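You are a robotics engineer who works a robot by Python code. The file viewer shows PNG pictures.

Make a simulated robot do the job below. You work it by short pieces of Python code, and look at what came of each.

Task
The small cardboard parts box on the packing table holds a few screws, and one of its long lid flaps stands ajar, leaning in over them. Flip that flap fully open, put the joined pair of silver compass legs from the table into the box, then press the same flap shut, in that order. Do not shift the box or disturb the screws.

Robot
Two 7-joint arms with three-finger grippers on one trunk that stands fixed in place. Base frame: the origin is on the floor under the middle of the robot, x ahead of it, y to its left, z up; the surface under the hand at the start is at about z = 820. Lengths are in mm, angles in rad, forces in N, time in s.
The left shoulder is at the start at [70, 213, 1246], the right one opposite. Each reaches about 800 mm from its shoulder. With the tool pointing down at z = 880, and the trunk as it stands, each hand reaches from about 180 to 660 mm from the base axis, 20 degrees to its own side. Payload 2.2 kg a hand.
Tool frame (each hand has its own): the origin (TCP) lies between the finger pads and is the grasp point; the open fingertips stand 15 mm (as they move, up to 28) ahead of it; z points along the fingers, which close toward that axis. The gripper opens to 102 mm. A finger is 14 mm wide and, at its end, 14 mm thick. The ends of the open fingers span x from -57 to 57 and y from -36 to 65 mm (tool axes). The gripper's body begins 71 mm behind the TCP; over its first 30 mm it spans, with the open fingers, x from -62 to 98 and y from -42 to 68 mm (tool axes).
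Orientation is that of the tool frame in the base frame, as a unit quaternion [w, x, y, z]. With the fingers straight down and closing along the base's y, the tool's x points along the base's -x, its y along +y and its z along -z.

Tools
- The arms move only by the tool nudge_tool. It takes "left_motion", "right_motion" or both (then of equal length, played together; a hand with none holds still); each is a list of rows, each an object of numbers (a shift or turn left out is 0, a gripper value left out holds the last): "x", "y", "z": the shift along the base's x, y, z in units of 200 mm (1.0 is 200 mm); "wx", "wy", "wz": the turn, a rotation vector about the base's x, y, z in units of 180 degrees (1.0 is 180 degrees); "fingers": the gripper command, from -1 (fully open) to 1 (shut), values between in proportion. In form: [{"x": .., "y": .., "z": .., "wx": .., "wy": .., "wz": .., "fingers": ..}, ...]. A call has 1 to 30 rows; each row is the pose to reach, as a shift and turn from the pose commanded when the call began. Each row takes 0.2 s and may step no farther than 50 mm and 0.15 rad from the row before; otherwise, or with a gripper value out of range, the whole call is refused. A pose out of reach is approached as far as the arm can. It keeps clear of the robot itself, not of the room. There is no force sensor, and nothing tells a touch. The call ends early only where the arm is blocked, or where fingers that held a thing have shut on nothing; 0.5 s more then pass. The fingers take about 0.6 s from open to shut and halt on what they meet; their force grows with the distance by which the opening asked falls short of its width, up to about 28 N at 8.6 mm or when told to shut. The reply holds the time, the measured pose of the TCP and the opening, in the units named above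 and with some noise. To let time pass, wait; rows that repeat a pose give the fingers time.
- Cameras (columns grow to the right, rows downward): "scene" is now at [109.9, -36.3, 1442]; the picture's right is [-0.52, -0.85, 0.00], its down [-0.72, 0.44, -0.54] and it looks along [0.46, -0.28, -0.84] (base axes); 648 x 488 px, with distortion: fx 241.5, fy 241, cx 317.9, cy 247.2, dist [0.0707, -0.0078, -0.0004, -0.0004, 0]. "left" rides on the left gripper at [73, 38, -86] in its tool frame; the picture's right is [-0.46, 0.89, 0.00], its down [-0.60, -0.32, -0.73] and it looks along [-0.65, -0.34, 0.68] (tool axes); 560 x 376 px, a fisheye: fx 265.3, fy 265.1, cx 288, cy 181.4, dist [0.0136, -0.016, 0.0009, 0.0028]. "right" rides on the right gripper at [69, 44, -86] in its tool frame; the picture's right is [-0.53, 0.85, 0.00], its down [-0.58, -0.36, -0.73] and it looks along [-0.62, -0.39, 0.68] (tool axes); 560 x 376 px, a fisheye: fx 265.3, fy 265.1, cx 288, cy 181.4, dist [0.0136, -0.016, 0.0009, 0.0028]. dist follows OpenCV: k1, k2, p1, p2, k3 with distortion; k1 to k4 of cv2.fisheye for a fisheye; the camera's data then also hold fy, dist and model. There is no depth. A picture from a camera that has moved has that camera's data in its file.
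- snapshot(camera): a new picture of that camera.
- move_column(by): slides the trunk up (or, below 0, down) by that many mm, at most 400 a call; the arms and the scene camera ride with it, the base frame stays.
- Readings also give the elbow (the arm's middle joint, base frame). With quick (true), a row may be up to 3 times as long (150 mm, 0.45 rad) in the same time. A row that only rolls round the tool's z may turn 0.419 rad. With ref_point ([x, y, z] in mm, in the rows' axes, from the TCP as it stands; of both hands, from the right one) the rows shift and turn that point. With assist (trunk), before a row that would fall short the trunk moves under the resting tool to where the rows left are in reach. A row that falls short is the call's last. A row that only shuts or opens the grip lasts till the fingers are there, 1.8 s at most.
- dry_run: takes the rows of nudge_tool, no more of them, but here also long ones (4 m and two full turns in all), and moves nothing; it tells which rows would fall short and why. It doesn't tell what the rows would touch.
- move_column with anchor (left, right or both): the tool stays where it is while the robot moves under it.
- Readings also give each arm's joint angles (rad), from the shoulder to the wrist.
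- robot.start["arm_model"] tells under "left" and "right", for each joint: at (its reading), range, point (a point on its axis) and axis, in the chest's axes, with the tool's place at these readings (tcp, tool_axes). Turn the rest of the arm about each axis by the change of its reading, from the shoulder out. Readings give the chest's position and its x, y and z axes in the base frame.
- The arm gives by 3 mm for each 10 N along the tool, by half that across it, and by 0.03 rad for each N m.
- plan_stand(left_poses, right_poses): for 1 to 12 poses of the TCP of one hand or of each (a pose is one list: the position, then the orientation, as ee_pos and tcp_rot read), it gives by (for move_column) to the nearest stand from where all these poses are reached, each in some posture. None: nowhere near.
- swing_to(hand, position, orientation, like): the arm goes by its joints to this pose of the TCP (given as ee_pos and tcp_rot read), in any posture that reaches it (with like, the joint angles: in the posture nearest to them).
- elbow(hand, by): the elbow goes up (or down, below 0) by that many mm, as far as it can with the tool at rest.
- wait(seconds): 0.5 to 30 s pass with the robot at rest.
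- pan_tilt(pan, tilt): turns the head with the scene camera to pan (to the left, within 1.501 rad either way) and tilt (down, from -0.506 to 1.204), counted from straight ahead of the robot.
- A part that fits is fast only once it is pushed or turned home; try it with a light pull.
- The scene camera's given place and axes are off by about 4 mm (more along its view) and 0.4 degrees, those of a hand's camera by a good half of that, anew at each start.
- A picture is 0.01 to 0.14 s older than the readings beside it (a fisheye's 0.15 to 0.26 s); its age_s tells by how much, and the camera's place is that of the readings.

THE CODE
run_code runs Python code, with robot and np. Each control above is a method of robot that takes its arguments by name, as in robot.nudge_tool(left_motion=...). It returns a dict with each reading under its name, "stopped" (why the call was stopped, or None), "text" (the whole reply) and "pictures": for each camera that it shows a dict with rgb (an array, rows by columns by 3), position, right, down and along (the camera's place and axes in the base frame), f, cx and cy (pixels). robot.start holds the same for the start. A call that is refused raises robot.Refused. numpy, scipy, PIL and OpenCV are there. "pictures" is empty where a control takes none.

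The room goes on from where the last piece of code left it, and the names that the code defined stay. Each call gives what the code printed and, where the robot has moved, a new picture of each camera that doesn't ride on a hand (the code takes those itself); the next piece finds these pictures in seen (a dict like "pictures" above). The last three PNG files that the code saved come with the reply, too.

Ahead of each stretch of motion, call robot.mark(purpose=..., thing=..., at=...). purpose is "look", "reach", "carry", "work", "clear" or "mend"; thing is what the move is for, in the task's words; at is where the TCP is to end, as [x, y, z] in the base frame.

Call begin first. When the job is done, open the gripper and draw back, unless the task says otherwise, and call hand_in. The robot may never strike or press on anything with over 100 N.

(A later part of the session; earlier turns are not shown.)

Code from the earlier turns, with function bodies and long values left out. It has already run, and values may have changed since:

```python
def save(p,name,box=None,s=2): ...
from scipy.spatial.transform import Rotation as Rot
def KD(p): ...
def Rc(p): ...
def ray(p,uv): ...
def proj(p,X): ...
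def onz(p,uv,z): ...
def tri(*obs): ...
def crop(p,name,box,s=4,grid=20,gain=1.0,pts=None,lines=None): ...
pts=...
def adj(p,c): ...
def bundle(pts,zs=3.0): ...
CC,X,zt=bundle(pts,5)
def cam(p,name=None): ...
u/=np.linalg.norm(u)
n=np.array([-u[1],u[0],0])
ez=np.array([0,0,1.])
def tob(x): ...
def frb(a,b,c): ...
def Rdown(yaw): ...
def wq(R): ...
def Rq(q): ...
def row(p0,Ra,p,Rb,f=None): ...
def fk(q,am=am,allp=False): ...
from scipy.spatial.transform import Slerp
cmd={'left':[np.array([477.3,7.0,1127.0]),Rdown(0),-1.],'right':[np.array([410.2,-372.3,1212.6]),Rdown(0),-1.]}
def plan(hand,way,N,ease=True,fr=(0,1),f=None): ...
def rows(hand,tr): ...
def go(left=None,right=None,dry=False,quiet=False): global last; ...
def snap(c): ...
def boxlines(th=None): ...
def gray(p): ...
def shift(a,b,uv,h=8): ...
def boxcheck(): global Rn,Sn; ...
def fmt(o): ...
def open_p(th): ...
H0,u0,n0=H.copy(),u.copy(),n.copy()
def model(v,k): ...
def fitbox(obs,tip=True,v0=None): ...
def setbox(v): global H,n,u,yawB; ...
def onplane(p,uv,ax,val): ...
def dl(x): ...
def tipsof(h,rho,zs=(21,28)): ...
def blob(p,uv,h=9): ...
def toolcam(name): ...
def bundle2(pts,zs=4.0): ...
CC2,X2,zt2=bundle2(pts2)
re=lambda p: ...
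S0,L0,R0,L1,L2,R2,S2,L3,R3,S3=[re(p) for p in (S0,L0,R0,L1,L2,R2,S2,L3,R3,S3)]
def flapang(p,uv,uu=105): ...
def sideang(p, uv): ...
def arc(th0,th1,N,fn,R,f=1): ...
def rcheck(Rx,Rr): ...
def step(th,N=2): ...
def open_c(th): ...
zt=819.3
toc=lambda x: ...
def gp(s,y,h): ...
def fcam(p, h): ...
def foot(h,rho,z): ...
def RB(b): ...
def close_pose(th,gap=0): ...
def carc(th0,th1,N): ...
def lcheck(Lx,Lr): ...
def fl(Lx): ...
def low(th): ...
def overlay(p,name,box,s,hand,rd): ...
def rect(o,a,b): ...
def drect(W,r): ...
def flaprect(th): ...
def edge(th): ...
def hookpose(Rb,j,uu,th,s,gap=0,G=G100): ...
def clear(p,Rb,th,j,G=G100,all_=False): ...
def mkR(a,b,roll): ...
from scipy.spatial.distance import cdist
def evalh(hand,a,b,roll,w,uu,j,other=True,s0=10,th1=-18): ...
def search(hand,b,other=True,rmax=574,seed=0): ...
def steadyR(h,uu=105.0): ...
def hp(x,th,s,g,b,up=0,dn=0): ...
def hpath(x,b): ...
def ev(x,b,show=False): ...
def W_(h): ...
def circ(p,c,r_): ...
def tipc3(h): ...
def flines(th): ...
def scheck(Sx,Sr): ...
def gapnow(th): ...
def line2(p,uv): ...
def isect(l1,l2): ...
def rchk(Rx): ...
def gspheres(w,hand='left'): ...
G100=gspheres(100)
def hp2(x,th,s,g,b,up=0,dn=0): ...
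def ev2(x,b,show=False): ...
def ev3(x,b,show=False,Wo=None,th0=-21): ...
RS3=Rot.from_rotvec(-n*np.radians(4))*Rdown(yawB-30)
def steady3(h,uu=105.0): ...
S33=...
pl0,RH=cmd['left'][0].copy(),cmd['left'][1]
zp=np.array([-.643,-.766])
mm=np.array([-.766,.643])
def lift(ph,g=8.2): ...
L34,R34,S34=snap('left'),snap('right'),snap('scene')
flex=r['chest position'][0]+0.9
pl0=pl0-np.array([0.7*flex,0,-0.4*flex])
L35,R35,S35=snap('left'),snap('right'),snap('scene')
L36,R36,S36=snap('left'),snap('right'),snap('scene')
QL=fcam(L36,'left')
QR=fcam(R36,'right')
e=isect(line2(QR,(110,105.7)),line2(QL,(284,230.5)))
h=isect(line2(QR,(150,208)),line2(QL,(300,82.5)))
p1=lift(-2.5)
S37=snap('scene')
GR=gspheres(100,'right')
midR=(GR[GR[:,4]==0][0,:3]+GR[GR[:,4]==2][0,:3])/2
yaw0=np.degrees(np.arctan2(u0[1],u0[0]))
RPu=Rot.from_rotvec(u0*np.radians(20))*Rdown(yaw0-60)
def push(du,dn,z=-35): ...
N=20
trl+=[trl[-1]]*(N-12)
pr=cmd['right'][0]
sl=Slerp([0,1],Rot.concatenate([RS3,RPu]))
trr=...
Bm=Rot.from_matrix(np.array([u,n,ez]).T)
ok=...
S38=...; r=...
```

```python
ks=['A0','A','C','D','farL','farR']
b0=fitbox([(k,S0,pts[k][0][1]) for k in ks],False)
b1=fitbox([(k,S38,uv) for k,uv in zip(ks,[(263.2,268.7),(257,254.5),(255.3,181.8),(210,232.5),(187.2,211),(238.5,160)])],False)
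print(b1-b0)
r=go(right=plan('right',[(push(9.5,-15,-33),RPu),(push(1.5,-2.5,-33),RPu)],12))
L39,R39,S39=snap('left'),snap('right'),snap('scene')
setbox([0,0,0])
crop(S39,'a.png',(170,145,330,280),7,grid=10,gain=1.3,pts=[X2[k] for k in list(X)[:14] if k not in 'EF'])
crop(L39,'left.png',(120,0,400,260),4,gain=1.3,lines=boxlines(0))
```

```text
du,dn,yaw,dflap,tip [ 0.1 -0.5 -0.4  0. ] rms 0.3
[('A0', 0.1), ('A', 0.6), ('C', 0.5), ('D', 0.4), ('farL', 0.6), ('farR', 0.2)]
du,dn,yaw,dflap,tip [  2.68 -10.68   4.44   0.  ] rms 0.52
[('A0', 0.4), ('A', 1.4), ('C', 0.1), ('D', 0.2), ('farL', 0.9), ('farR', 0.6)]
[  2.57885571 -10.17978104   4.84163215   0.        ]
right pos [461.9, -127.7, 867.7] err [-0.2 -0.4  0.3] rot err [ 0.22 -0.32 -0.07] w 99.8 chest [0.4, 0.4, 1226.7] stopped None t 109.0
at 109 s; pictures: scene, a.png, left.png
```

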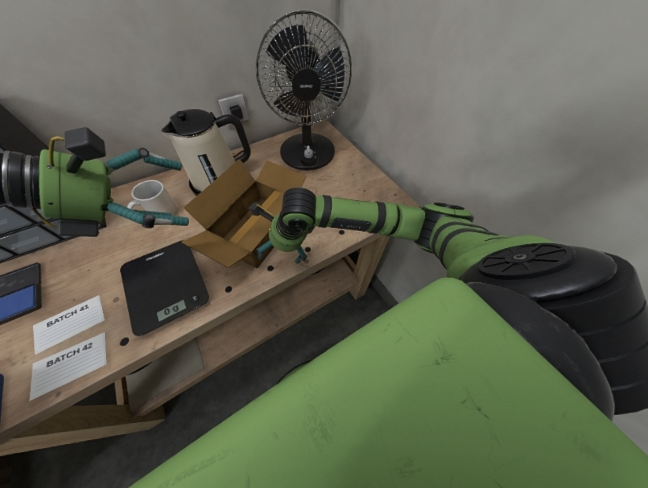

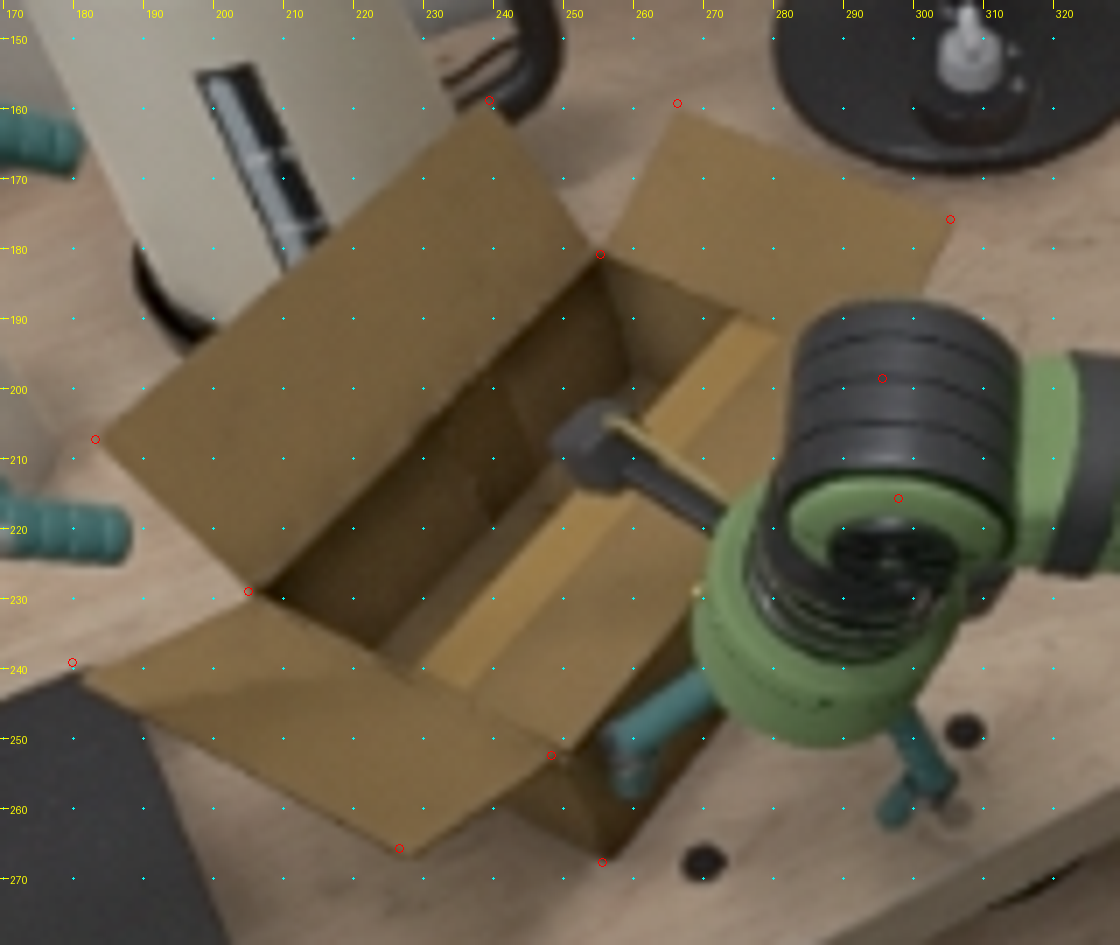

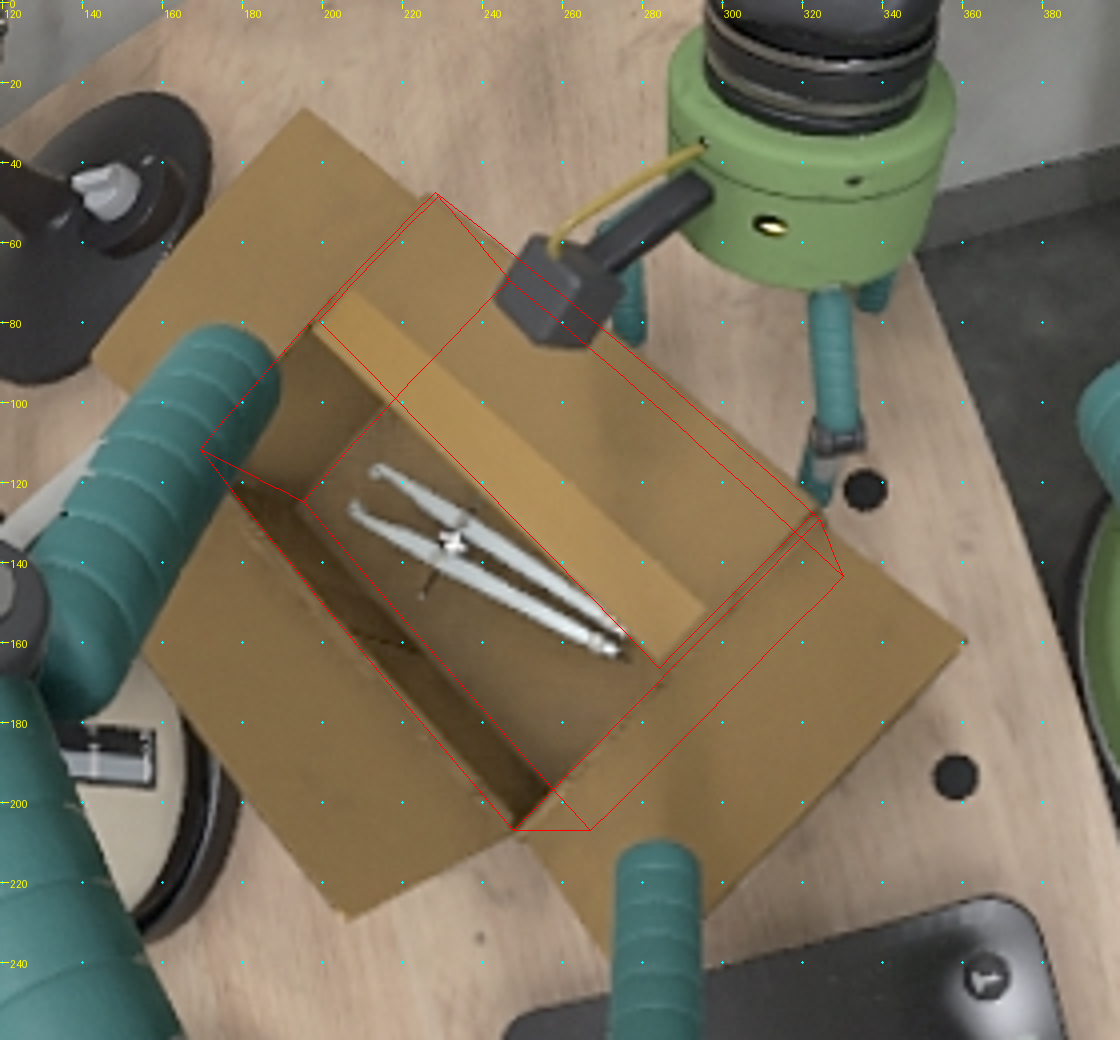

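```python
pend=push(110,-70,130)
robot.mark(purpose='clear',thing='cardboard parts box',at=[float(a) for a in pend])
tr=[(push(1,-1.4,-33),RPu,-1)]*2
sv=cmd['right']; cmd['right']=list(tr[-1]); tr+=plan('right',[(push(3,-28,-10),RPu),(pend,RPu)],11); cmd['right']=sv
r=go(right=tr)
L40,R40,S40=snap('left'),snap('right'),snap('scene')
crop(S40,'a.png',(170,145,330,280),7,grid=10,gain=1.3,pts=[X2[k] for k in list(X)[:14] if k not in 'EF'])
crop(L40,'left.png',(120,0,400,260),4,gain=1.3)
crop(R40,'right.png',(0,0,560,376),2,gain=1.3)
```

```text
right pos [455.0, -255.3, 1030.1] err [ 0.2 -0.4 -0.3] rot err [ 0.14 -0.22  0.03] w 99.8 chest [0.6, 0.4, 1226.2] stopped None t 112.2
at 112 s; pictures: scene, a.png, left.png, right.png
```

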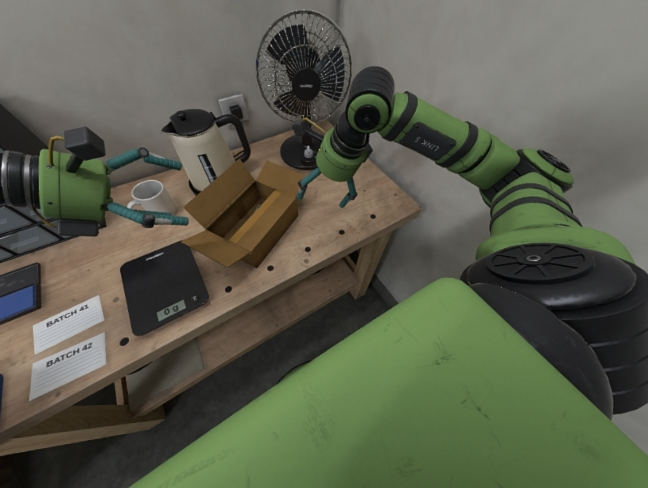

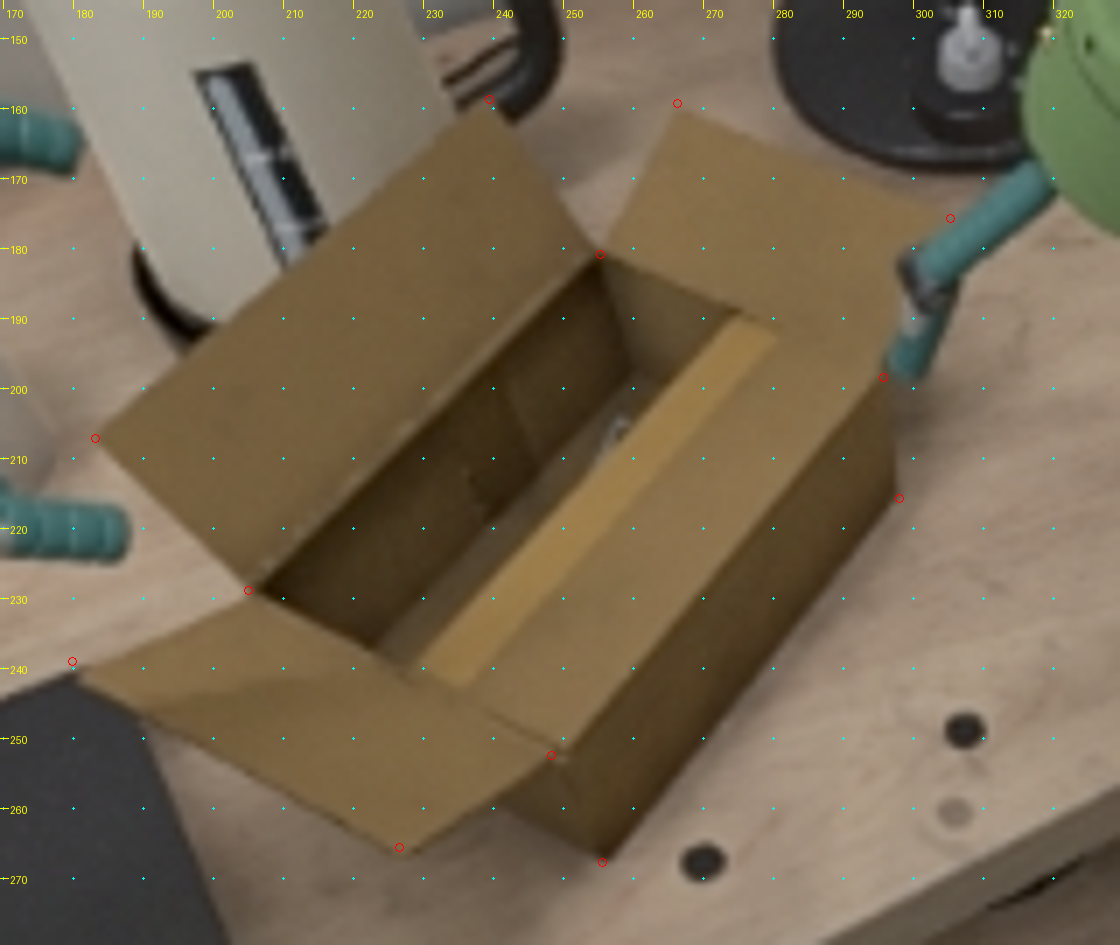

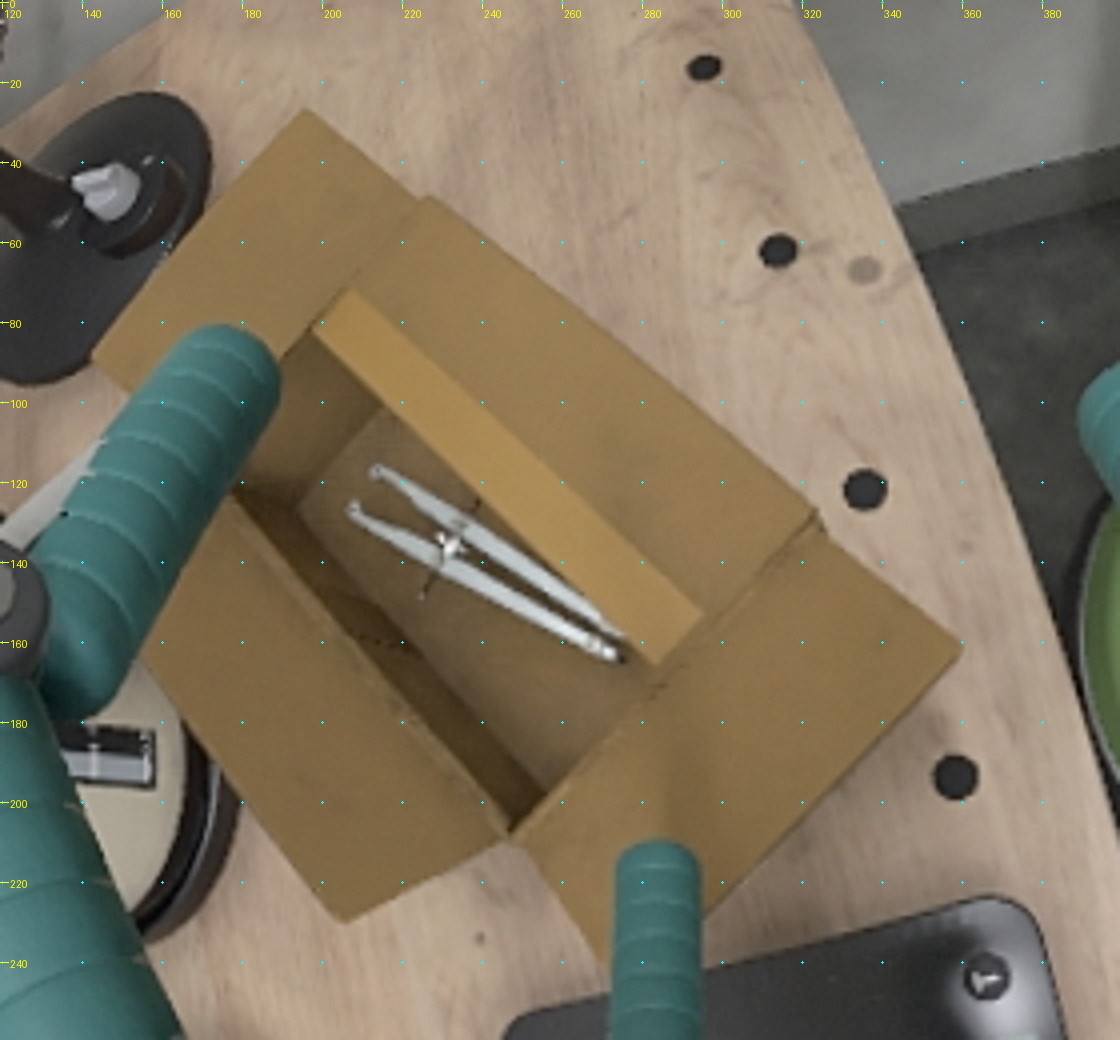

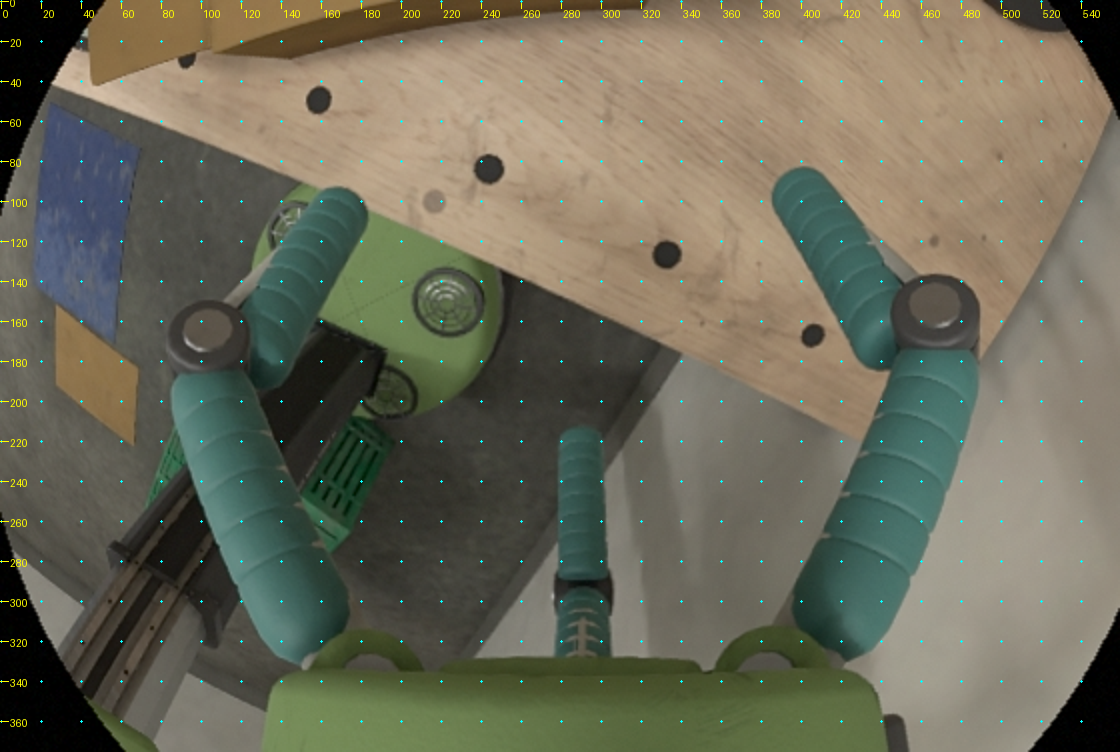

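Request:
hand_in()

```text
Handed in.
```

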